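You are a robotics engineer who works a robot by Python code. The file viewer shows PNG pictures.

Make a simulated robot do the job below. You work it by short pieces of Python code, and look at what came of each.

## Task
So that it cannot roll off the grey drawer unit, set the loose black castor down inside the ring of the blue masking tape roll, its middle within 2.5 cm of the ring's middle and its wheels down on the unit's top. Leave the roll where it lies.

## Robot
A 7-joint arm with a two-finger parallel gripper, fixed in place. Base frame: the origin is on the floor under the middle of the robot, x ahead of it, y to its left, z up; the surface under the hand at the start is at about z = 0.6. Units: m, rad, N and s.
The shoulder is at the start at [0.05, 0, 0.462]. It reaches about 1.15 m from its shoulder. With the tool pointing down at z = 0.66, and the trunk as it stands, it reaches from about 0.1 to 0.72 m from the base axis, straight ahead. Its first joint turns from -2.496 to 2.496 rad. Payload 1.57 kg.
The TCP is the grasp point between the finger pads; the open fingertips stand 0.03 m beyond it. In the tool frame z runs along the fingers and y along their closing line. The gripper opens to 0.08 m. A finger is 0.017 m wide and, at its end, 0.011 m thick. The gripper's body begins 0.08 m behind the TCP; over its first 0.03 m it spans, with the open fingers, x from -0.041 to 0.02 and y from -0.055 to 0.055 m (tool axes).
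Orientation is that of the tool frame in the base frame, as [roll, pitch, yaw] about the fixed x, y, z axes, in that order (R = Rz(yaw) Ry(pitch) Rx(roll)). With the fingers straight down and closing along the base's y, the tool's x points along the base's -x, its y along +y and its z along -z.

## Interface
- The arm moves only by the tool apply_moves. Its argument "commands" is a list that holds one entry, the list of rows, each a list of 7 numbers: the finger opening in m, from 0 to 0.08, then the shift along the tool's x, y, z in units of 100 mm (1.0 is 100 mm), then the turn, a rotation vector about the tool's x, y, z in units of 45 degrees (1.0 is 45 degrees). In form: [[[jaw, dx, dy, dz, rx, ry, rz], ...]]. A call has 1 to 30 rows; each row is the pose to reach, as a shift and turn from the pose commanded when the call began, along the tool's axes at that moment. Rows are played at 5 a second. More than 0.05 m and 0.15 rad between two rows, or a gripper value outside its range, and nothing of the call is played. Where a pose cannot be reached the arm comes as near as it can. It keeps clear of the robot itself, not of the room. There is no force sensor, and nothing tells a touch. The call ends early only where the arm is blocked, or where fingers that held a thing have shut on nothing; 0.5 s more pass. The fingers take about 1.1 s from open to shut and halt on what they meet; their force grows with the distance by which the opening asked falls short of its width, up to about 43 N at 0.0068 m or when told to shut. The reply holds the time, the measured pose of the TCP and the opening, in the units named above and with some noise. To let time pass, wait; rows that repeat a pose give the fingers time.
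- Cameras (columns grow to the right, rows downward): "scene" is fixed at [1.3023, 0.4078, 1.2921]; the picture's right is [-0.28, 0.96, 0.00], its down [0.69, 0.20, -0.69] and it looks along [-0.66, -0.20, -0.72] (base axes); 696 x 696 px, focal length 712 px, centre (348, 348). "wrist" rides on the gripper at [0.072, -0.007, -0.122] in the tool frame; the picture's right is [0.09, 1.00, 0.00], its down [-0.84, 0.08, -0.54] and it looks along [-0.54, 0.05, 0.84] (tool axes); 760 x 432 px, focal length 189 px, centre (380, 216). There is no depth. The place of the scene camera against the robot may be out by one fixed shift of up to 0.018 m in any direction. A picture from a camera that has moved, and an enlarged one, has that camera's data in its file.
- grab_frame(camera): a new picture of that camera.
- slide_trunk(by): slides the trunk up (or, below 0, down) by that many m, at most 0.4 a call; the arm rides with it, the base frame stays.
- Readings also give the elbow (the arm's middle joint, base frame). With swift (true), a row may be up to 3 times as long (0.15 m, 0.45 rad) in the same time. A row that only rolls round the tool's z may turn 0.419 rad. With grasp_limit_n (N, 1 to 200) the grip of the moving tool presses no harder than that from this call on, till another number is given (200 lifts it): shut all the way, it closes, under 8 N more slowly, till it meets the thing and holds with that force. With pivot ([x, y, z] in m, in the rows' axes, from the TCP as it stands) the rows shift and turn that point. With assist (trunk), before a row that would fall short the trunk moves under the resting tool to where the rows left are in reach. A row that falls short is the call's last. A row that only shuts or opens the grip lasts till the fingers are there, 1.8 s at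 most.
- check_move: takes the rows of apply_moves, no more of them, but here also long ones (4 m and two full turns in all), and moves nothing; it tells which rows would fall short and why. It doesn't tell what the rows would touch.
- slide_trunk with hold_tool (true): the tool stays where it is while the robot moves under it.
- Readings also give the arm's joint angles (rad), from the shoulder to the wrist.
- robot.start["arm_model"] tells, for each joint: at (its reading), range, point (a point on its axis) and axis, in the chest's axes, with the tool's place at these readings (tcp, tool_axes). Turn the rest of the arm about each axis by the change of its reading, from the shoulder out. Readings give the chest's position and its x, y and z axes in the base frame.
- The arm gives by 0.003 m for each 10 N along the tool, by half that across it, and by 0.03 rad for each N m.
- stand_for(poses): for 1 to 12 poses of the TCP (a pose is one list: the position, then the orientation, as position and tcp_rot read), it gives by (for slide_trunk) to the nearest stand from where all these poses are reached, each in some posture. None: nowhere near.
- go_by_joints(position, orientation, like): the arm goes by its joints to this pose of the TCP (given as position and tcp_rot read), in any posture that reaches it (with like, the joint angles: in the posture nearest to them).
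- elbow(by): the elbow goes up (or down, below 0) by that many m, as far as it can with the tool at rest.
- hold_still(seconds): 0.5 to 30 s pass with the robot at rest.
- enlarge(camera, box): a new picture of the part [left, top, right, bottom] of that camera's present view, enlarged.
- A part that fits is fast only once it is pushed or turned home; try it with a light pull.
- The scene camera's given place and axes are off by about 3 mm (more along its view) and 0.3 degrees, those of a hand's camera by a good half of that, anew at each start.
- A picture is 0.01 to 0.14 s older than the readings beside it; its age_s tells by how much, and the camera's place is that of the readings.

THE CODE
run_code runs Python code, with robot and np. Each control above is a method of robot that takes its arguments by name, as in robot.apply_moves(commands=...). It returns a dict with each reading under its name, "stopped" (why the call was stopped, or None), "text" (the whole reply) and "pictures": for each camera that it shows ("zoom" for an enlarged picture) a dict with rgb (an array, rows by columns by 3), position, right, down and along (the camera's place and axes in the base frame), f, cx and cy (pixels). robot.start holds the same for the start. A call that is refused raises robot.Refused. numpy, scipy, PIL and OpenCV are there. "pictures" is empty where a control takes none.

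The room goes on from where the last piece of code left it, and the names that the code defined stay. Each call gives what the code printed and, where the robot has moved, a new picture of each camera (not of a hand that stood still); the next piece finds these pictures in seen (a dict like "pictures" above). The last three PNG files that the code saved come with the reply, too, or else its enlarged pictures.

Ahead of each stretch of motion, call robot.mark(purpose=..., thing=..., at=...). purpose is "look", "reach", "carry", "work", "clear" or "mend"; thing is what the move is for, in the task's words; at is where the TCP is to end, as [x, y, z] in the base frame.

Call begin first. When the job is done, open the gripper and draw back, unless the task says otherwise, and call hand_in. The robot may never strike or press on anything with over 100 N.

Request:
begin()

```text
The code runs in /workdir/runs/start0.
time: 0.0
position: [0.4933, 0.1266, 0.7871]
tcp_rot: [-3.141, -0.001, -3.141]
gripper_width: 0.0803
joint angles: [-0.251, 0.084, -0.016, 0.26, 0.03, 0.614, 0.265]
elbow: [0.2608, 0.0627, 1.0499]
trunk travel left (down, up): [-0.182, 0.028]
chest position: [0.0011, 0.001, 0.5464]
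chest axes: [[1.0, 0.0004, -0.0012], [-0.0004, 1.0, -0.0015], [0.0012, 0.0015, 1.0]]
at 0 s; pictures: scene, wrist
```

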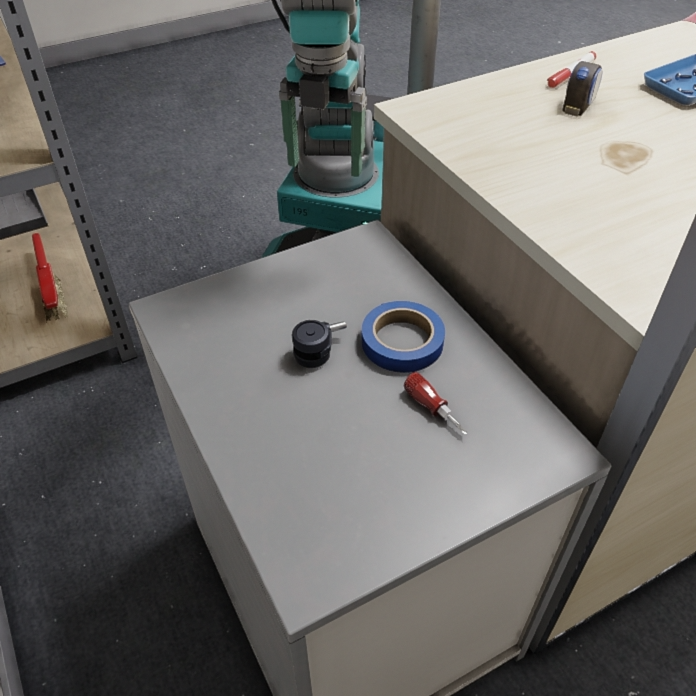

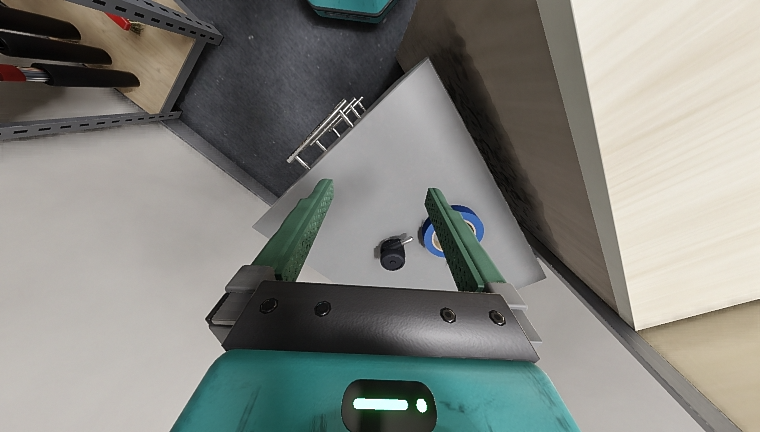

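```python
print(robot.start.keys())
print(robot.start['text'])
for k,v in robot.start['pictures'].items():
    print(k,{a:b for a,b in v.items() if a!='rgb'})
print(robot.start['arm_model'])
z1=robot.enlarge(camera='scene',box=[270,280,470,400])
z2=robot.enlarge(camera='scene',box=[280,300,360,380])
z3=robot.enlarge(camera='wrist',box=[360,190,500,290])
for z in (z1,z2,z3):
    print({a:(b if a!='rgb' else b.shape) for a,b in z['pictures']['zoom'].items()})
```

```text
dict_keys(['stopped', 'text', 'time', 'position', 'tcp_rot', 'gripper_width', 'joint angles', 'elbow', 'trunk travel left (down, up)', 'chest position', 'chest axes', 'pictures', 'arm_model'])
time: 0.0
position: [0.4933, 0.1266, 0.7871]
tcp_rot: [-3.141, -0.001, -3.141]
gripper_width: 0.0803
joint angles: [-0.251, 0.084, -0.016, 0.26, 0.03, 0.614, 0.265]
elbow: [0.2608, 0.0627, 1.0499]
trunk travel left (down, up): [-0.182, 0.028]
chest position: [0.0011, 0.001, 0.5464]
chest axes: [[1.0, 0.0004, -0.0012], [-0.0004, 1.0, -0.0015], [0.0012, 0.0015, 1.0]]
scene {'position': array([1.3023, 0.4078, 1.2921]), 'right': array([-0.2819,  0.9594,  0.    ]), 'down': array([ 0.6928,  0.2036, -0.6918]), 'along': array([-0.6637, -0.195 , -0.7221]), 'f': 712.5, 'cx': 348.0, 'cy': 348.0, 'age_s': 0.053}
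wrist {'position': array([0.421 , 0.1195, 0.9094]), 'right': array([-9.270e-02,  9.957e-01, -4.000e-04]), 'down': array([0.8378, 0.0782, 0.5403]), 'along': array([ 0.538 ,  0.0498, -0.8415]), 'f': 189.3, 'cx': 380.0, 'cy': 216.0, 'age_s': 0.044}
{'at': [-0.25045, 0.08447, -0.01501, 0.2604, 0.03054, 0.61523, 0.26599], 'range': [[-2.46091, 2.46091], [-0.41888, 0.64577], [-0.62832, 0.62832], [-0.29671, 0.64577], [-2.86234, 2.86234], [-0.68068, 0.68068], [-3.00197, 3.00197]], 'point': [[0.0494, -0.0007, -0.0847], [0.0668, 0.0035, 0.143], [0.1013, 0.0133, 0.2824], [0.2596, 0.0614, 0.5031], [0.3264, 0.0796, 0.5228], [0.4907, 0.1245, 0.4575], [0.4908, 0.1246, 0.3975]], 'axis': [[0.0012, 0.0015, -1.0], [-0.7438, 2.9063, 0.0035], [1.8762, 0.4808, -0.4986], [-1.0203, 3.8661, -0.1116], [0.9281, 0.2528, 0.2733], [-0.7897, 2.8942, 0.0044], [0.0016, 0.0019, -1.0]], 'slides': [False, False, False, False, False, False, False], 'tcp': [0.491, 0.1249, 0.2425], 'tool_axes': [[-1.0, -0.0003, -0.0016], [-0.0003, 1.0, 0.0019], [0.0016, 0.0019, -1.0]]}
{'position': array([1.3023, 0.4078, 1.2921]), 'right': array([-0.2819,  0.9594,  0.    ]), 'down': array([ 0.6928,  0.2036, -0.6918]), 'along': array([-0.6637, -0.195 , -0.7221]), 'f': 2479.5, 'cx': 271.4, 'cy': 375.8, 'age_s': 0.053, 'rgb': (696, 696, 3)}
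{'position': array([1.3023, 0.4078, 1.2921]), 'right': array([-0.2819,  0.9594,  0.    ]), 'down': array([ 0.6928,  0.2036, -0.6918]), 'along': array([-0.6637, -0.195 , -0.7221]), 'f': 6198.6, 'cx': 591.6, 'cy': 417.6, 'age_s': 0.053, 'rgb': (696, 696, 3)}
{'position': array([0.421 , 0.1195, 0.9094]), 'right': array([-9.270e-02,  9.957e-01, -4.000e-04]), 'down': array([0.8378, 0.0782, 0.5403]), 'along': array([ 0.538 ,  0.0498, -0.8415]), 'f': 817.9, 'cx': 164.0, 'cy': 112.3, 'age_s': 0.044, 'rgb': (432, 760, 3)}
at 0 s; pictures: 002_zoom.png, 003_zoom.png, 004_zoom.png
```

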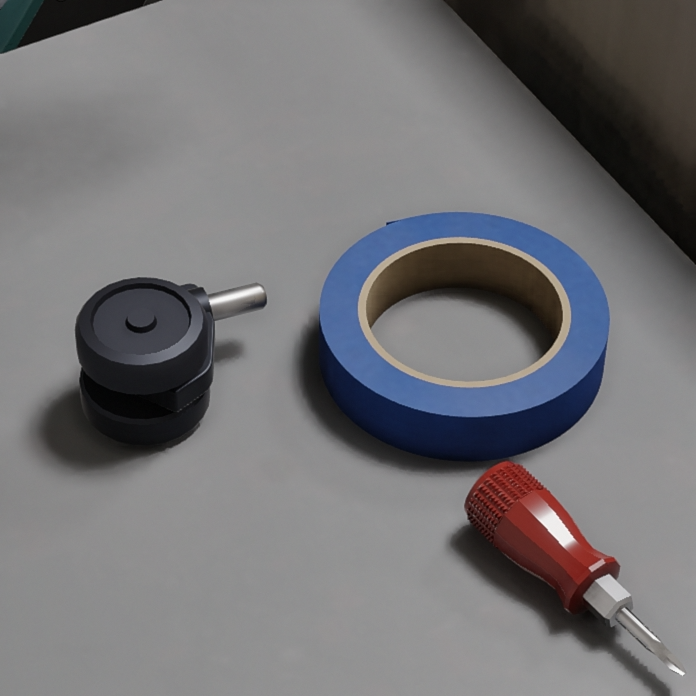

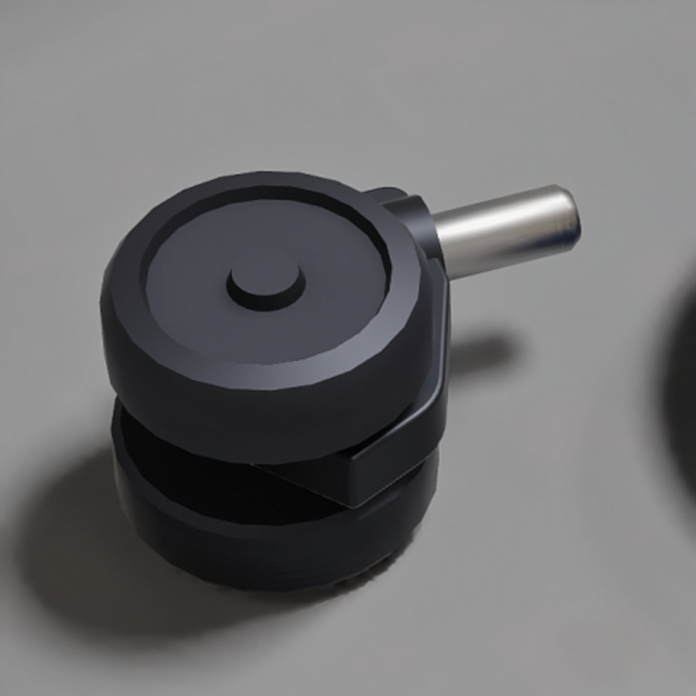

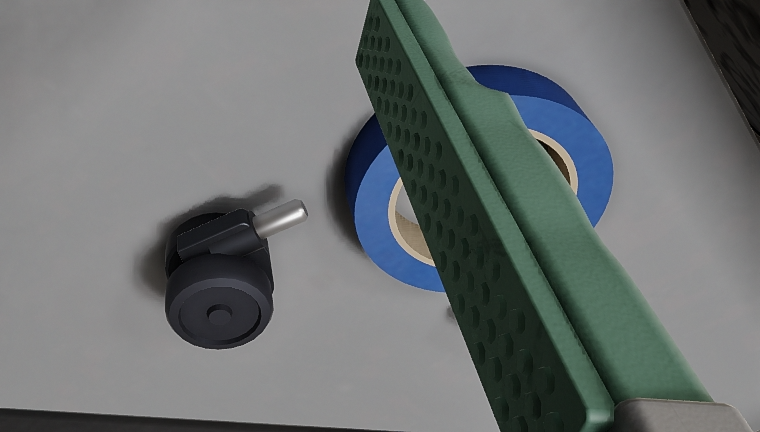

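```python
import cv2
from PIL import Image
from scipy.spatial.transform import Rotation as Rot
from scipy.optimize import least_squares
def ray(p,u,v):
    d=p['along']+p['right']*(u-p['cx'])/p['f']+p['down']*(v-p['cy'])/p['f']
    return d/np.linalg.norm(d)
def onz(p,u,v,z,sh=np.zeros(3)):
    d=ray(p,u,v); o=p['position']+sh
    return o+d*(z-o[2])/d[2]
def proj(p,X,sh=np.zeros(3)):
    X=np.asarray(X)-p['position']-sh
    w=X@p['along']
    return np.stack([p['cx']+p['f']*(X@p['right'])/w,p['cy']+p['f']*(X@p['down'])/w],-1)
def tri(obs):
    A=np.zeros((3,3));b=np.zeros(3)
    for o,d in obs:
        M=np.eye(3)-np.outer(d,d);A+=M;b+=M@o
    X=np.linalg.solve(A,b)
    return X,[np.linalg.norm(np.cross(X-o,d)) for o,d in obs]
Z1,Z2,Z3=[z['pictures']['zoom'] for z in (z1,z2,z3)]
S0=robot.start['pictures']['scene'];W0=robot.start['pictures']['wrist']
np.set_printoptions(precision=4,suppress=True)
print('hub',tri([(Z2['position'],ray(Z2,265,270)),(Z3['position'],ray(Z3,219,316))]))
print('stem tip',tri([(Z2['position'],ray(Z2,572,215)),(Z3['position'],ray(Z3,304,209))]))
Z4=robot.enlarge(camera='scene',box=[265,70,385,190])['pictures']['zoom']
Z5=robot.enlarge(camera='wrist',box=[300,160,460,250])['pictures']['zoom']
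Z6=robot.enlarge(camera='scene',box=[345,278,461,394])['pictures']['zoom']
```

```text
hub (array([0.6945, 0.1743, 0.6467]), [np.float64(0.004468618327544593), np.float64(0.004468618327544676)])
stem tip (array([0.6483, 0.208 , 0.6232]), [np.float64(0.004285416373860578), np.float64(0.004285416373860622)])
at 0 s; pictures: 005_zoom.png, 006_zoom.png, 007_zoom.png
```

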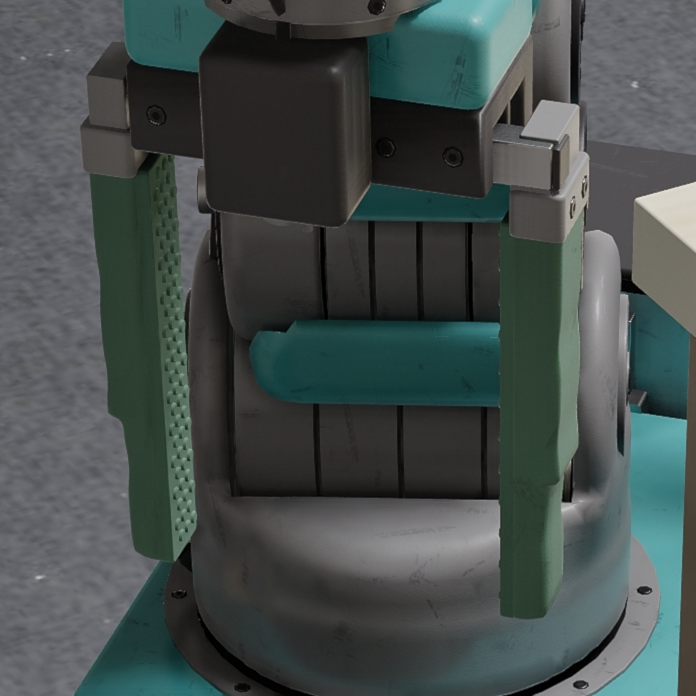

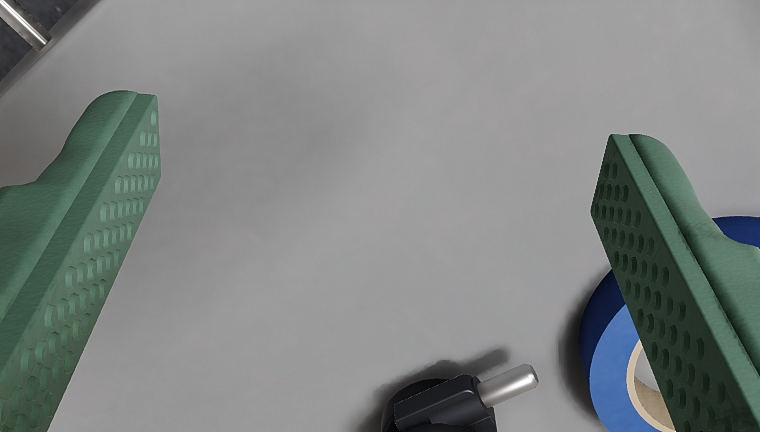

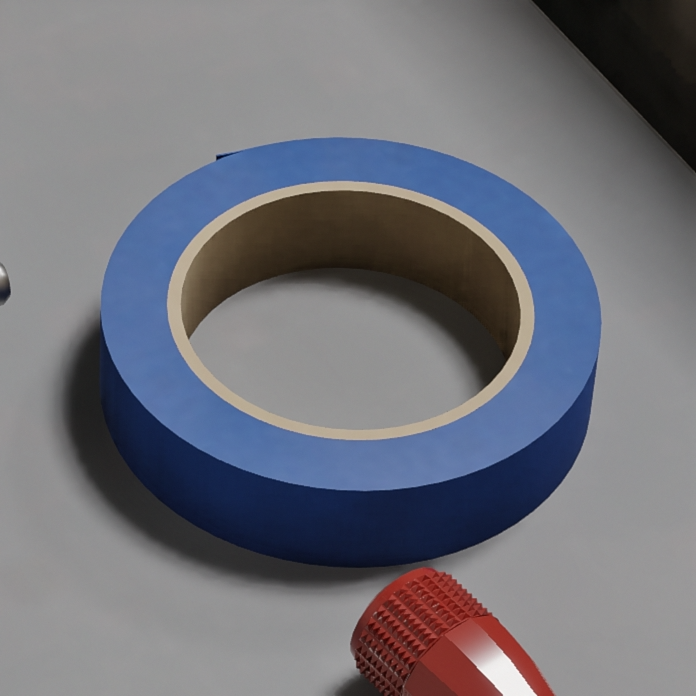

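```python
P0=np.array(robot.start['position'])
for sy in(-1,1):
    for sx in (-1,1):
        X=P0+[sx*.0085,sy*.04,-.03]
        print(sy,sx,proj(Z4,X),proj(Z5,X))
def enl(cam,u,v,h,w=None):
    w=w or h
    return robot.enlarge(camera=cam,box=[u-w,v-h,u+w,v+h])['pictures']['zoom']
A=[enl('scene',131,303,40),enl('scene',379,221,40),enl('scene',376,107,40)]
B=[enl('wrist',253,228,25,44),enl('wrist',428,58,25,44),enl('wrist',430,240,54,95)]
Image.fromarray(np.hstack([a['rgb'] for a in A[:2]])).save('a.png')
Image.fromarray(np.hstack([a['rgb'] for a in B[:2]])).save('b.png')
Z7=enl('wrist',396,252,24,42)
Image.fromarray((255*(Z7['rgb']/255.)**0.55).astype(np.uint8)).save('c.png')
```

```text
-1 -1 [157.5453 521.9348] [164.1192  92.5917]
-1 1 [133.6149 559.0337] [167.3972 177.3866]
1 -1 [477.3603 573.4725] [603.9331 130.9684]
1 1 [456.7837 611.7741] [584.0149 211.804 ]
at 0 s; pictures: a.png, b.png, c.png
```

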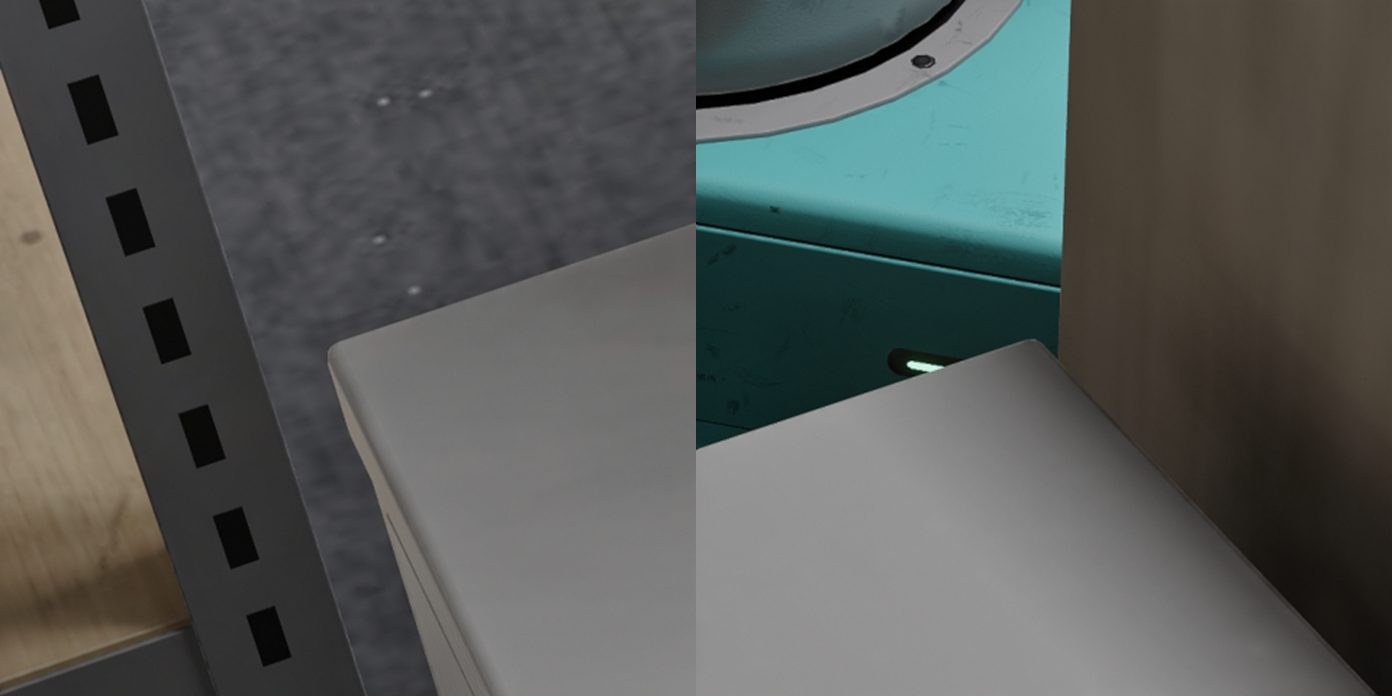

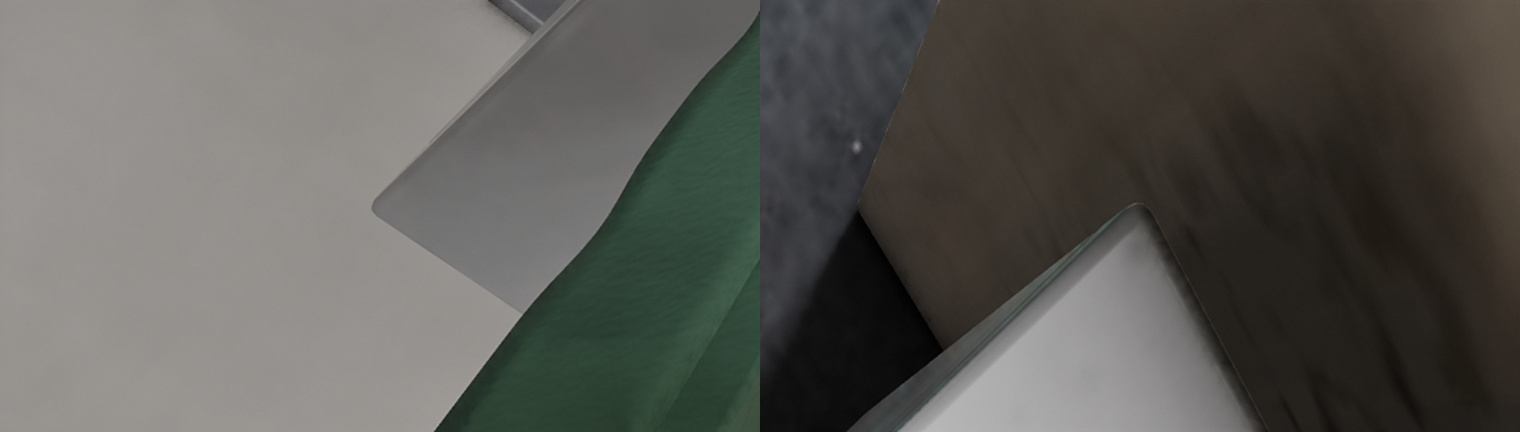

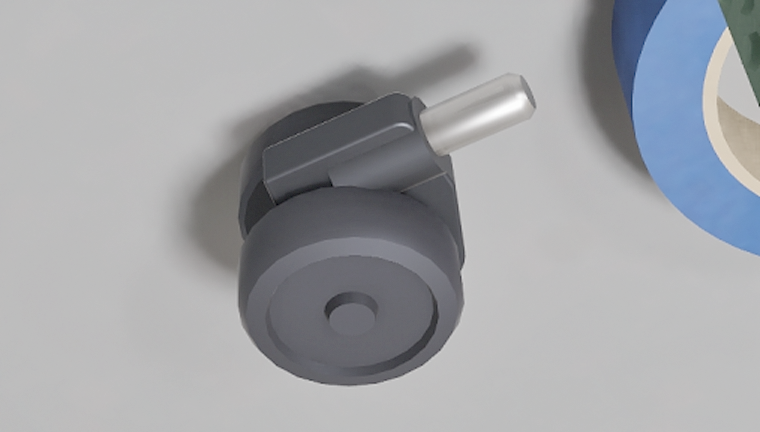

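```python
def RR(r): return Rot.from_euler('xyz',r).as_matrix()
R0=RR(robot.start['tcp_rot'])
def adj(p,sh,rv):
    q=dict(p);M=Rot.from_rotvec(rv).as_matrix()
    q['position']=p['position']+sh
    for k in('right','down','along'):q[k]=M@p[k]
    return q
corr=[((Z2,265,271),(Z7,352,318)),((Z2,572,213),(Z7,528,94)),((A[0],329,346),(B[0],371,209)),((A[1],1036-696,338),(B[1],1140-760,203))]
fing=[(Z4,174,561,[-.0085,-.0403,.03]),(Z4,500,615,[-.0085,.0403,.03]),
      (Z5,158,95,[.0085,-.0403,.03]),(Z5,161,176,[-.0085,-.0403,.03]),(Z5,610,134,[.0085,.0403,.03]),(Z5,590,212,[-.0085,.0403,.03])]
def res(x):
    r=[]
    fs=lambda p:adj(p,x[0:3],x[3:6]);fw=lambda p:adj(p,x[6:9],x[9:12])
    Xs=x[12:].reshape(-1,3)
    for (s,w),X in zip(corr,Xs):
        r+=list((proj(fs(s[0]),X)-s[1:])/s[0]['f']/0.0008)
        r+=list((proj(fw(w[0]),X)-w[1:])/w[0]['f']/0.002)
    for p,u,v,t in fing:
        X=P0+R0@t
        if p is Z4: r+=list((proj(fs(p),X)-[u,v])/p['f']/0.001)
        else: r+=list((proj(fw(p),X)-[u,v])/p['f']/0.005)
    r+=list(x[0:3]/.01)+list(x[3:6]/.004)+list(x[6:9]/.0015)+list(x[9:12]/.0025)
    r.append((Xs[2,2]-Xs[3,2])/.001)
    return np.array(r)
x0=np.r_[np.zeros(12),np.concatenate([tri([(s[0]['position'],ray(*s)),(w[0]['position'],ray(*w))])[0] for s,w in corr])]
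sol=least_squares(res,x0);cal=sol.x
print(cal[:12].reshape(4,3));print(cal[12:].reshape(-1,3));print(np.round(sol.fun,1))
print(np.sqrt(np.diag(np.linalg.inv(sol.jac.T@sol.jac))).reshape(-1,3))
fs=lambda p:adj(p,cal[0:3],cal[3:6]);fw=lambda p:adj(p,cal[6:9],cal[9:12])
```

```text
[[ 0.0028 -0.006   0.0017]
 [-0.0012 -0.0006  0.0027]
 [ 0.0005  0.     -0.0015]
 [ 0.0001  0.0002 -0.0006]]
[[ 0.6959  0.1699  0.6464]
 [ 0.6489  0.2032  0.6235]
 [ 0.6699 -0.1171  0.5984]
 [ 0.3758  0.176   0.5985]]
[ 0.3  0.  -0.3  0.1  0.3 -0.  -0.3  0.1 -0.2 -0.2  0.2 -0.  -0.2  0.1
  0.1 -0.  -0.1  0.1 -0.3 -0.   0.5 -0.4  0.7  0.6 -0.5 -0.5 -0.5  0.2
  0.3 -0.6  0.2 -0.3 -0.2  0.7  0.3  0.  -1.   0.   0.1 -0.3 -0.1]
[[0.0059 0.0036 0.005 ]
 [0.0031 0.0034 0.0029]
 [0.0006 0.0006 0.0009]
 [0.0022 0.0024 0.0022]
 [0.0016 0.0008 0.0014]
 [0.0014 0.0009 0.0016]
 [0.0017 0.0018 0.0017]
 [0.001  0.0008 0.0017]]
at 0 s; pictures: none, as the robot has not moved
```

```python
z6=fs(Z6);z2=fs(Z2);z7=fw(Z7);z3=fw(Z3);s0=fs(S0);w0=fw(W0)
def circ(pts):
    pts=np.array(pts)[:,:2]
    f=lambda x:np.linalg.norm(pts-x[:2],axis=1)-x[2]
    s=least_squares(f,np.r_[pts.mean(0),.03]);return s.x,np.abs(s.fun).max()
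for zt in(.622,.624,.626):
    print(zt,'outer',circ([onz(z6,u,v,zt) for u,v in[(101,305),(601,318),(345,137),(360,491)]]),
      'inner',circ([onz(z6,u,v,zt) for u,v in[(181,305),(520,315),(347,190),(355,430)]]))
    print('   wrist outer',circ([onz(z3,u,v,zt) for u,v in[(355,215),(613,170),(440,291),(520,95),(380,268)]]))
print('bottom front',onz(z6,360,567,.6),'top front',onz(z6,360,491,.624),'inner bottom back',onz(z6,347,267,.6),onz(z6,347,190,.624))
zs=.6235
print('stem',[onz(z2,u,v,zs) for u,v in[(433,214),(449,279),(556,184),(572,250)]])
print('stem',[onz(z7,u,v,zs) for u,v in[(419,113),(440,156),(510,72),(533,118)]])
print('wheel face',circ([onz(z2,u,v,.645) for u,v in[(138,280),(392,270),(265,183),(265,364)]]))
print('wheel rim',circ([onz(z2,u,v,.642) for u,v in[(110,290),(421,280),(265,171),(265,391)]]))
print('wheel max',onz(z2,100,310,.637),onz(z2,433,300,.637),onz(z7,238,290,.637),onz(z7,464,290,.637))
print('hood',onz(z2,352,458,.631),onz(z2,352,508,.616),onz(z2,441,390,.631),onz(z7,265,178,.631),onz(z7,263,150,.616),onz(z7,410,124,.631),onz(z7,402,93,.616))
for n,(u,v) in dict(a=(131,303),b=(379,221),c=(610,466),d=(290,635)).items():print(n,onz(s0,u,v,.6))
print('screwdriver',onz(s0,412,381,.615),onz(s0,466,435,.605))
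# desk edge
for zd in(.72,.74,.76,.78,.8):
    print(zd,onz(s0,376,105,zd),onz(s0,643,337,zd),onz(w0,560,0,zd),onz(w0,636,329,zd))
```

```text
0.622 outer (array([0.6341, 0.2792, 0.0559]), np.float64(0.00018687040316078818)) inner (array([0.6341, 0.2791, 0.0379]), np.float64(0.00014110223372914427))
   wrist outer (array([0.6384, 0.282 , 0.0561]), np.float64(0.0003011582597824275))
0.624 outer (array([0.6361, 0.2795, 0.0557]), np.float64(0.00018631408698583513)) inner (array([0.6361, 0.2795, 0.0378]), np.float64(0.00014068217012620093))
   wrist outer (array([0.6369, 0.2808, 0.0557]), np.float64(0.00029905166188428506))
0.626 outer (array([0.6381, 0.2799, 0.0555]), np.float64(0.00018575777082074918)) inner (array([0.6381, 0.2798, 0.0377]), np.float64(0.0001402621065302312))
   wrist outer (array([0.6353, 0.2797, 0.0553]), np.float64(0.0002969450637766366))
bottom front [0.6899 0.2958 0.6   ] top front [0.69   0.2945 0.624 ] inner bottom back [0.5996 0.2713 0.6   ] [0.5994 0.2699 0.624 ]
stem [array([0.6552, 0.1824, 0.6235]), array([0.6681, 0.1891, 0.6235]), array([0.6435, 0.1987, 0.6235]), array([0.6567, 0.2053, 0.6235])]
stem [array([0.6562, 0.1809, 0.6235]), array([0.6679, 0.1874, 0.6235]), array([0.6432, 0.1985, 0.6235]), array([0.6553, 0.2057, 0.6235])]
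wheel face (array([0.6949, 0.1693, 0.0189]), np.float64(9.935566036054638e-05))
wheel rim (array([0.6934, 0.1688, 0.0232]), np.float64(1.62879803943701e-05))
wheel max [0.7019 0.1454 0.637 ] [0.6859 0.1924 0.637 ] [0.6993 0.1456 0.637 ] [0.6947 0.1956 0.637 ]
hood [0.7148 0.1889 0.631 ] [0.7113 0.1873 0.616 ] [0.6979 0.1973 0.631 ] [0.6712 0.1488 0.631 ] [0.6764 0.1491 0.616 ] [0.6532 0.1779 0.631 ] [0.6571 0.178  0.616 ]
a [ 0.671  -0.1124  0.6   ]
b [0.3802 0.1789 0.6   ]
c [0.7643 0.5582 0.6   ]
d [1.0552 0.2678 0.6   ]
screwdriver [0.7147 0.3099 0.615 ] [0.7714 0.3899 0.605 ]
0.72 [0.2315 0.1307 0.72  ] [0.6676 0.5598 0.72  ] [0.3563 0.2365 0.72  ] [0.752  0.6413 0.72  ]
0.74 [0.2689 0.1402 0.74  ] [0.6898 0.5543 0.74  ] [0.3633 0.2241 0.74  ] [0.7168 0.5858 0.74  ]
0.76 [0.3063 0.1496 0.76  ] [0.712  0.5488 0.76  ] [0.3702 0.2116 0.76  ] [0.6816 0.5302 0.76  ]
0.78 [0.3438 0.1591 0.78  ] [0.7343 0.5433 0.78  ] [0.3771 0.1992 0.78  ] [0.6465 0.4747 0.78  ]
0.8 [0.3812 0.1685 0.8   ] [0.7565 0.5378 0.8   ] [0.3841 0.1867 0.8   ] [0.6113 0.4192 0.8   ]
at 0 s; pictures: none, as the robot has not moved
```

```python
Z8=robot.enlarge(camera='scene',box=[235,0,435,200])['pictures']['zoom']
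Z9=robot.enlarge(camera='wrist',box=[500,200,760,400])['pictures']['zoom']
Z10=robot.enlarge(camera='scene',box=[556,270,696,490])['pictures']['zoom']
am=robot.start['arm_model']
AT=np.array(am['at']);PT=np.array(am['point']);AX=np.array(am['axis']);RG=np.array(am['range'])
CH=np.array(robot.start['chest position']);CA=np.array(robot.start['chest axes']).T
def fk(q,dz=0):
    R=np.eye(3);t=np.zeros(3);pts=[]
    for i in range(7):
        pts.append(R@PT[i]+t)
        M=Rot.from_rotvec(AX[i]*(q[i]-AT[i])).as_matrix()
        t=t+R@(PT[i]-M@PT[i]);R=R@M
    p=R@np.array(am['tcp'])+t;Rt=R@np.array(am['tool_axes']).T
    o=CH+[0,0,dz]
    return CA@p+o,CA@Rt,np.array(pts)@CA.T+o
SC=np.linalg.norm(AX,axis=1)
def ik(p,R,q0,dz=0):
    def f(q):
        a,b,_=fk(q,dz)
        return np.r_[(a-p)*100,Rot.from_matrix(b@R.T).as_rotvec()*20,(q-q0)*SC*.05]
    s=least_squares(f,np.clip(q0,RG[:,0]+1e-4,RG[:,1]-1e-4),bounds=(RG[:,0],RG[:,1]))
    return s.x,np.linalg.norm(s.fun[:3])/100,np.linalg.norm(s.fun[3:6])/20
print(fk(AT))
up=np.array([0,0,1.])
def azv(a):a=np.radians(a);return np.array([np.cos(a),np.sin(a),0])
s=azv(125.5);c=np.cross(up,s);C0=np.array([.695,.170,.6228])
G=C0+.018*c+.042*s
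ring=np.array([.637,.280,.6])
nd=azv(134.5);dk=np.array([.3625,.164,.79])
for side in(1,-1):
  for phi in(15,20,25,30):
    ph=np.radians(phi)
    d=np.sin(ph)*s+np.cos(ph)*up;tz=-d;tx=side*(np.cos(ph)*s-np.sin(ph)*up);ty=np.cross(tz,tx)
    Rg=np.c_[tx,ty,tz];pg=G+.021*d
    q,e1,e2=ik(pg,Rg,AT);pts=fk(q)[2]
    cam=pg+Rg@[.072,-.007,-.122]
    print(side,phi,'grasp',q,round(e1,4),round(e2,3),'wrist',pts[5],round((dk-pts[5])@nd,3),'cam',round((dk-cam)@nd,3),round(cam[2],3))
    for az in(-70,-90,-110,-135):
        a2=azv(az);F0=np.c_[s,c,up];F1=np.c_[up,np.cross(a2,up),a2];M=F1@F0.T
        pp=ring+[0,0,.025]+M@(pg-C0);Rp=M@Rg
        q2,e1,e2=ik(pp,Rp,q);pts=fk(q2)[2]
        print('     ',az,q2,round(e1,4),round(e2,3),'wrist',pts[5],'elbow',pts[3],'ang',round(np.degrees(Rot.from_matrix(M).magnitude())))
```

```text
(array([0.4923, 0.1265, 0.7881]), array([[-1.    , -0.0007,  0.0004],
       [-0.0007,  1.    ,  0.0004],
       [-0.0004,  0.0004, -1.    ]]), array([[0.0504, 0.0002, 0.4616],
       [0.0681, 0.0047, 0.6893],
       [0.1027, 0.0148, 0.8287],
       [0.2613, 0.0633, 1.0491],
       [0.3281, 0.0815, 1.0687],
       [0.4923, 0.1264, 1.0031],
       [0.4923, 0.1264, 0.9431]]))
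1 15 grasp [-0.3726  0.2697 -0.0485  0.1153 -0.1969  0.6059  1.3429] 0.0 0.0 wrist [0.6205 0.2434 0.8508] 0.124 cam 0.078 0.742
      -70 [-0.1862  0.3722  0.1829  0.1094  1.1132  0.6807  1.422 ] 0.0 0.0 wrist [0.698  0.0596 0.7281] elbow [ 0.4677 -0.0127  0.7626] ang 91
      -90 [-0.4532  0.2679  0.4465  0.2325  0.6975  0.5144  1.2438] 0.0 0.0 wrist [0.619  0.052  0.7281] elbow [ 0.4155 -0.0416  0.8246] ang 95
      -110 [-0.5832  0.1888  0.6283  0.3039  0.4642  0.3193  1.2303] 0.0 0.0 wrist [0.5421 0.0719 0.7281] elbow [ 0.3724 -0.0765  0.8209] ang 103
      -135 [-0.8673  0.0842  0.6283  0.3685 -0.9608  0.0139  2.865 ] 0.0 0.0 wrist [0.463  0.1316 0.728 ] elbow [ 0.3481 -0.022   0.8787] ang 115
1 20 grasp [-0.3779  0.2665 -0.0763  0.1285 -0.2448  0.59    1.3868] 0.0 0.0 wrist [0.6091 0.2594 0.8446] 0.105 cam 0.068 0.733
      -70 [-0.1924  0.3596  0.1766  0.1055  1.0371  0.6778  1.44  ] 0.0 0.0 wrist [0.6959 0.0654 0.7477] elbow [ 0.4652 -0.0076  0.7778] ang 91
      -90 [-0.4246  0.2596  0.4058  0.2332  0.6577  0.5048  1.2974] 0.0 0.0 wrist [0.619  0.0582 0.7477] elbow [ 0.4154 -0.0364  0.8429] ang 95
      -110 [-0.5866  0.1781  0.592   0.2958  0.3708  0.3164  1.3732] 0.0 0.0 wrist [0.5442 0.0778 0.7477] elbow [ 0.3729 -0.0676  0.8424] ang 103
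      -135 [-0.8662  0.0756  0.6283  0.3491 -0.7963  0.0659  2.692 ] 0.0 0.0 wrist [0.4674 0.136  0.7477] elbow [ 0.3449 -0.026   0.8827] ang 115
1 25 grasp [-0.3802  0.265  -0.1063  0.1399 -0.2902  0.5769  1.4346] 0.0 0.0 wrist [0.5981 0.2749 0.8367] 0.086 cam 0.059 0.722
      -70 [-0.1954  0.3476  0.1656  0.1021  0.9652  0.6749  1.4585] 0.0 0.0 wrist [0.6932 0.0728 0.7667] elbow [ 0.4624 -0.0015  0.7926] ang 91
      -90 [-0.3974  0.2526  0.3624  0.2323  0.6233  0.4982  1.3553] 0.0 0.0 wrist [0.619  0.0661 0.7667] elbow [ 0.4148 -0.0289  0.8603] ang 95
      -110 [-0.5456  0.1813  0.5196  0.2995  0.369   0.3131  1.4684] 0.0 0.0 wrist [0.5469 0.0852 0.7667] elbow [ 0.3772 -0.0572  0.8687] ang 103
      -135 [-0.6806  0.1347  0.5544  0.3564  0.0474  0.0817  1.9436] 0.0 0.0 wrist [0.473  0.1415 0.7667] elbow [ 0.3613 -0.0403  0.8849] ang 115
1 30 grasp [-0.38    0.265  -0.1382  0.1496 -0.3338  0.5668  1.4852] 0.0 0.0 wrist [0.5874 0.2898 0.8272] 0.068 cam 0.051 0.711
      -70 [-0.1989  0.3364  0.1526  0.0984  0.8958  0.6727  1.4784] 0.0 0.0 wrist [0.69   0.0818 0.785 ] elbow [0.4593 0.0057 0.8066] ang 91
      -90 [-0.3721  0.2467  0.3174  0.2295  0.5928  0.495   1.4171] 0.0 0.0 wrist [0.619  0.0756 0.785 ] elbow [ 0.4137 -0.0191  0.8763] ang 95
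      -110 [-0.5028  0.1846  0.4432  0.3002  0.374   0.3158  1.5647] 0.0 0.0 wrist [0.5502 0.0941 0.785 ] elbow [ 0.38   -0.0427  0.8936] ang 103
      -135 [-0.6066  0.1504  0.4336  0.3603  0.1348  0.1002  2.0583] 0.0 0.0 wrist [0.4797 0.1482 0.785 ] elbow [ 0.364  -0.0174  0.9215] ang 115
-1 15 grasp [-0.2483  0.2684 -0.1282  0.108  -0.0838  0.613  -1.7748] 0.0 0.0 wrist [0.6205 0.2435 0.8507] 0.124 cam 0.218 0.78
      -70 [-0.1282  0.3718  0.1424  0.1157  1.1434  0.6737 -1.7281] 0.0 0.0 wrist [0.698  0.0596 0.7281] elbow [ 0.4696 -0.0167  0.766 ] ang 91
      -90 [-0.3426  0.2778  0.366   0.2572  0.8076  0.5025 -1.9534] 0.0 0.0 wrist [0.619  0.0521 0.7281] elbow [ 0.4236 -0.0463  0.8359] ang 95
      -110 [-0.5712  0.1923  0.6195  0.3079  0.4875  0.3177 -1.9259] 0.0 0.0 wrist [0.5421 0.072  0.7281] elbow [ 0.3737 -0.0772  0.8223] ang 103
      -135 [-0.8674  0.0841  0.6283  0.3685 -0.9609  0.014  -0.2765] 0.0 0.0 wrist [0.4631 0.1316 0.7281] elbow [ 0.3481 -0.022   0.8787] ang 115
-1 20 grasp [-0.2786  0.265  -0.1409  0.1217 -0.1536  0.5966 -1.7401] 0.0 0.0 wrist [0.6091 0.2595 0.8445] 0.105 cam 0.204 0.782
      -70 [-0.1417  0.3594  0.1415  0.1108  1.0661  0.6716 -1.7068] 0.0 0.0 wrist [0.6959 0.0655 0.7478] elbow [ 0.4667 -0.0111  0.7806] ang 91
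      -90 [-0.3363  0.2671  0.3414  0.2513  0.7493  0.4956 -1.8845] 0.0 0.0 wrist [0.619  0.0583 0.7478] elbow [ 0.4211 -0.0394  0.8516] ang 95
      -110 [-0.5386  0.1905  0.5577  0.31    0.4608  0.3102 -1.8219] 0.0 0.0 wrist [0.5443 0.0778 0.7478] elbow [ 0.3777 -0.0696  0.8479] ang 103
      -135 [-0.8663  0.0755  0.6283  0.349  -0.7961  0.066  -0.4498] 0.0 0.0 wrist [0.4674 0.136  0.7478] elbow [ 0.3449 -0.026   0.8827] ang 115
-1 25 grasp [-0.3094  0.2635 -0.1531  0.1344 -0.2245  0.5823 -1.6996] 0.0 0.0 wrist [0.598  0.275  0.8367] 0.086 cam 0.19 0.783
      -70 [-0.1583  0.3476  0.1401  0.1057  0.9884  0.6704 -1.6851] 0.0 0.0 wrist [0.6932 0.0729 0.7668] elbow [ 0.4635 -0.004   0.7945] ang 91
      -90 [-0.3342  0.2576  0.3165  0.2441  0.6907  0.492  -1.8118] 0.0 0.0 wrist [0.619  0.0661 0.7668] elbow [ 0.4184 -0.0304  0.8662] ang 95
      -110 [-0.507   0.1895  0.492   0.3094  0.4384  0.3087 -1.7127] 0.0 0.0 wrist [0.547  0.0852 0.7668] elbow [ 0.3805 -0.058   0.873 ] ang 103
      -135 [-0.677   0.1358  0.5545  0.3573  0.066   0.0811 -1.2182] 0.0 0.0 wrist [0.4731 0.1415 0.7668] elbow [ 0.3617 -0.041   0.8841] ang 115
-1 30 grasp [-0.3401  0.264  -0.165   0.1461 -0.2966  0.5701 -1.6539] 0.0 0.0 wrist [0.5874 0.2899 0.8272] 0.068 cam 0.177 0.783
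      -70 [-0.1774  0.3365  0.1379  0.1004  0.9103  0.6701 -1.6632] 0.0 0.0 wrist [0.69   0.0818 0.7851] elbow [0.4599 0.0043 0.8076] ang 91
      -90 [-0.3362  0.2493  0.2915  0.2356  0.6317  0.4916 -1.7369] 0.0 0.0 wrist [0.619  0.0756 0.7851] elbow [ 0.4154 -0.0197  0.8795] ang 95
      -110 [-0.4778  0.1889  0.4253  0.3056  0.4166  0.3134 -1.5995] 0.0 0.0 wrist [0.5502 0.0941 0.7851] elbow [ 0.3817 -0.0427  0.8963] ang 103
      -135 [-0.6027  0.1513  0.4326  0.3611  0.1506  0.0996 -1.0989] 0.0 0.0 wrist [0.4798 0.1482 0.7851] elbow [ 0.3644 -0.018   0.9212] ang 115
at 0 s; pictures: 015_zoom.png, 016_zoom.png, 017_zoom.png
```

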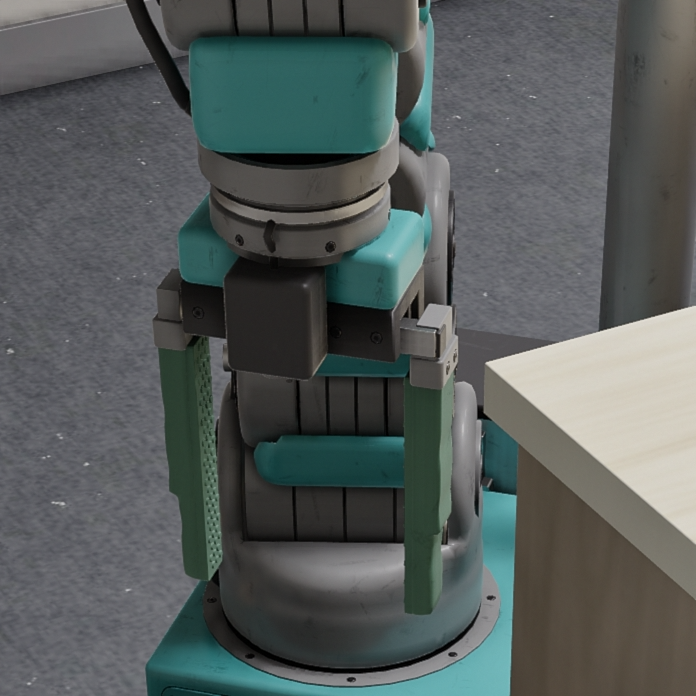

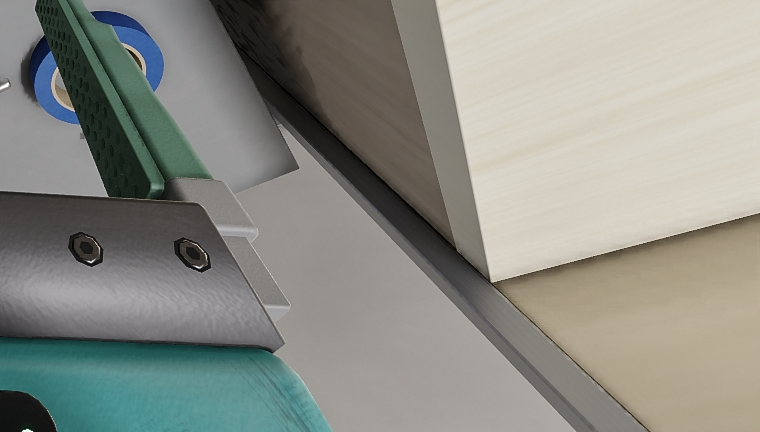

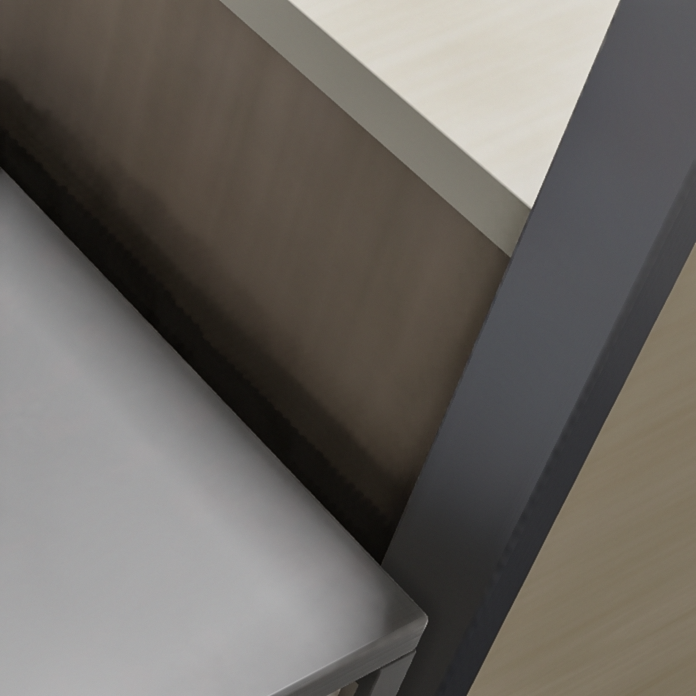

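```python
z8=fs(Z8);z9=fw(Z9);z10=fs(Z10)
for zd in(.785,.79,.795,.8):
    a=onz(z8,485,361,zd);b=onz(z10,531,209,zd);t=(b-a)/np.linalg.norm(b-a);n=np.cross(up,t)
    print(zd,a,b,n,(onz(z9,437,0,zd)-a)@n,(onz(z9,491,282,zd)-a)@n,onz(z9,491,282,zd))
print('shelf foot',onz(s0,127,358,0),'pole',onz(s0,420,95,.79))
from scipy.spatial.transform import Slerp
from scipy.interpolate import CubicSpline
cmd=dict(p=P0.copy(),R=R0.copy())
def rows_of(path):
    out=[]
    for p,R,j in path:
        out.append([float(j)]+list(cmd['R'].T@(p-cmd['p'])*10)+list(Rot.from_matrix(cmd['R'].T@R).as_rotvec()/(np.pi/4)))
    return [[[float(x) for x in r] for r in out]]
def steps(path):
    ps=[(cmd['p'],cmd['R'],0)]+list(path)
    return max(np.linalg.norm(a[0]-b[0]) for a,b in zip(ps,ps[1:])),max(Rot.from_matrix(a[1].T@b[1]).magnitude() for a,b in zip(ps,ps[1:]))
def play(path,**k):
    r=robot.apply_moves(commands=rows_of(path),**k)
    cmd['p'],cmd['R']=path[-1][0].copy(),path[-1][1].copy()
    print(r['text']);print('stopped',r['stopped'],'err',np.array(r['position'])-cmd['p'],Rot.from_matrix(RR(r['tcp_rot'])@cmd['R'].T).as_rotvec())
    return r
def sm(t):t=np.clip(t,0,1);return t*t*(3-2*t)
def rint(Ra,Rb,t):return Rot.from_rotvec(Rot.from_matrix(Rb@Ra.T).as_rotvec()*t).as_matrix()@Ra
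def bez(P,t):
    P=[np.array(p,float) for p in P]
    while len(P)>1:P=[a+(b-a)*t for a,b in zip(P,P[1:])]
    return P[0]
def graspR(s,phi):
    ph=np.radians(phi);d=np.sin(ph)*s+np.cos(ph)*up;tx=np.cos(ph)*s-np.sin(ph)*up
    return np.c_[tx,np.cross(-d,tx),-d],d
Rg,d=graspR(s,20)
pg=C0+.018*c+.045*s+.020*d
pre=pg+[0,0,.045]+.005*s
N=14
path=[(bez([P0,P0+[.09,.02,0],pre+[0,0,.04],pre],sm(i/N)),rint(R0,Rg,sm(i/N)),.08-.04*sm(i/N)) for i in range(1,N+1)]
print(steps(path))
q=AT
for p,R,j in path:
    q,e1,e2=ik(p,R,q);pts=fk(q)[2];cam=p+R@[.072,-.007,-.122]
    print(p,round(e1,4),q[5].round(3),'cam',((dk-cam)@nd).round(3),cam[2].round(3),'wrist',((dk-pts[5])@nd).round(3),pts[5][2].round(3))
print(robot.check_move(commands=rows_of(path))['text'])
```

```text
0.785 [0.3501 0.1582 0.785 ] [0.7382 0.5427 0.785 ] [-0.7039  0.7103  0.    ] 0.011191103906043581 0.011807315246144114 [0.6412 0.4632 0.785 ]
0.79 [0.3595 0.1606 0.79  ] [0.7438 0.5413 0.79  ] [-0.7039  0.7103  0.    ] 0.012480435465337347 0.013071581071049696 [0.6323 0.4492 0.79  ]
0.795 [0.3689 0.1629 0.795 ] [0.7493 0.5399 0.795 ] [-0.7039  0.7103  0.    ] 0.013769767024631214 0.014335846895955295 [0.6233 0.4352 0.795 ]
0.8 [0.3783 0.1653 0.8   ] [0.7549 0.5385 0.8   ] [-0.7039  0.7103  0.    ] 0.015059098583924986 0.01560011272086075 [0.6144 0.4213 0.8   ]
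shelf foot [ 0.3063 -0.4686  0.    ] pole [0.3146 0.2185 0.79  ]
(np.float64(0.02532223438455645), 0.1074125594953018)
[0.4972 0.1275 0.7871] 0.0 0.616 cam 0.074 0.909 wrist 0.119 1.002
[0.508  0.1303 0.7866] 0.0 0.619 cam 0.075 0.907 wrist 0.122 1.002
[0.524  0.1352 0.7847] 0.0 0.622 cam 0.077 0.904 wrist 0.125 1.0
[0.5435 0.1424 0.7806] 0.0 0.626 cam 0.079 0.898 wrist 0.127 0.995
[0.5645 0.1517 0.7737] 0.0 0.629 cam 0.079 0.888 wrist 0.128 0.988
[0.5852 0.1624 0.7639] 0.0 0.633 cam 0.078 0.875 wrist 0.127 0.977
[0.6041 0.1737 0.7518] 0.0 0.637 cam 0.076 0.86 wrist 0.124 0.963
[0.6199 0.1843 0.7384] 0.0 0.641 cam 0.073 0.843 wrist 0.12 0.948
[0.632  0.1932 0.7248] 0.0 0.644 cam 0.069 0.825 wrist 0.115 0.933
[0.6401 0.1996 0.7122] 0.0 0.646 cam 0.066 0.809 wrist 0.109 0.919
[0.6447 0.2035 0.7015] 0.0 0.646 cam 0.064 0.796 wrist 0.104 0.906
[0.6468 0.2053 0.6934] 0.0 0.643 cam 0.062 0.785 wrist 0.101 0.897
[0.6473 0.2058 0.6884] 0.0 0.641 cam 0.061 0.779 wrist 0.098 0.891
[0.6473 0.2058 0.6866] 0.0 0.64 cam 0.061 0.777 wrist 0.097 0.889
every row is in reach
at 0 s; pictures: scene, wrist
```

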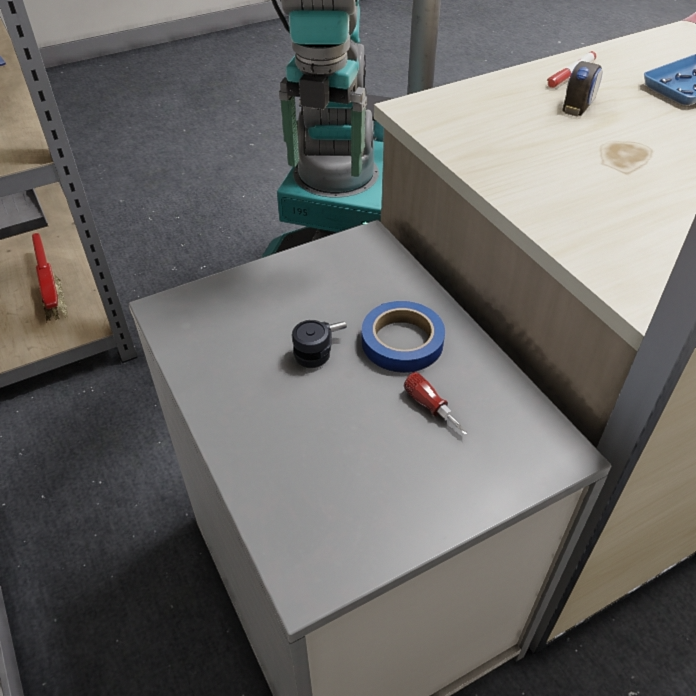

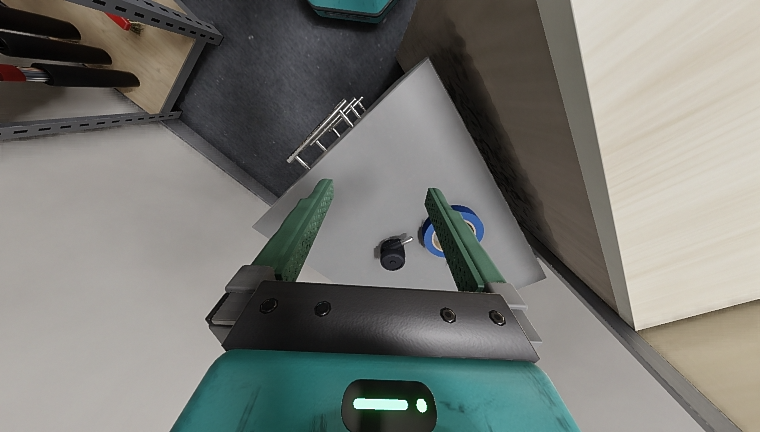

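```python
robot.mark(purpose='reach',thing='loose black castor',at=[float(x) for x in pg])
r1=play(path)
print(r1['pictures'].keys())
Wa=robot.enlarge(camera='wrist',box=[310,165,460,250])['pictures']['zoom']
Sa=robot.enlarge(camera='scene',box=[270,260,386,376])['pictures']['zoom']
Wb=robot.enlarge(camera='wrist',box=[250,30,530,190])['pictures']['zoom']
```

```text
time: 3.8
position: [0.6473, 0.2049, 0.6878]
tcp_rot: [3.139, 0.351, 2.193]
gripper_width: 0.0403
joint angles: [-0.147, 0.227, -0.216, 0.161, -0.01, 0.567, 1.389]
elbow: [0.3726, 0.1815, 0.9441]
joints allow a turn about the tool's z of: [1.571, -4.363]
trunk travel left (down, up): [-0.182, 0.028]
chest position: [0.0015, 0.0014, 0.5464]
chest axes: [[1.0, 0.0, -0.002], [0.0, 1.0, -0.0022], [0.002, 0.0022, 1.0]]
stopped None err [-0.     -0.0009  0.0012] [-0.0002 -0.0031  0.0035]
dict_keys([])
at 4 s; pictures: scene, wrist, 021_zoom.png, 022_zoom.png, 023_zoom.png
```

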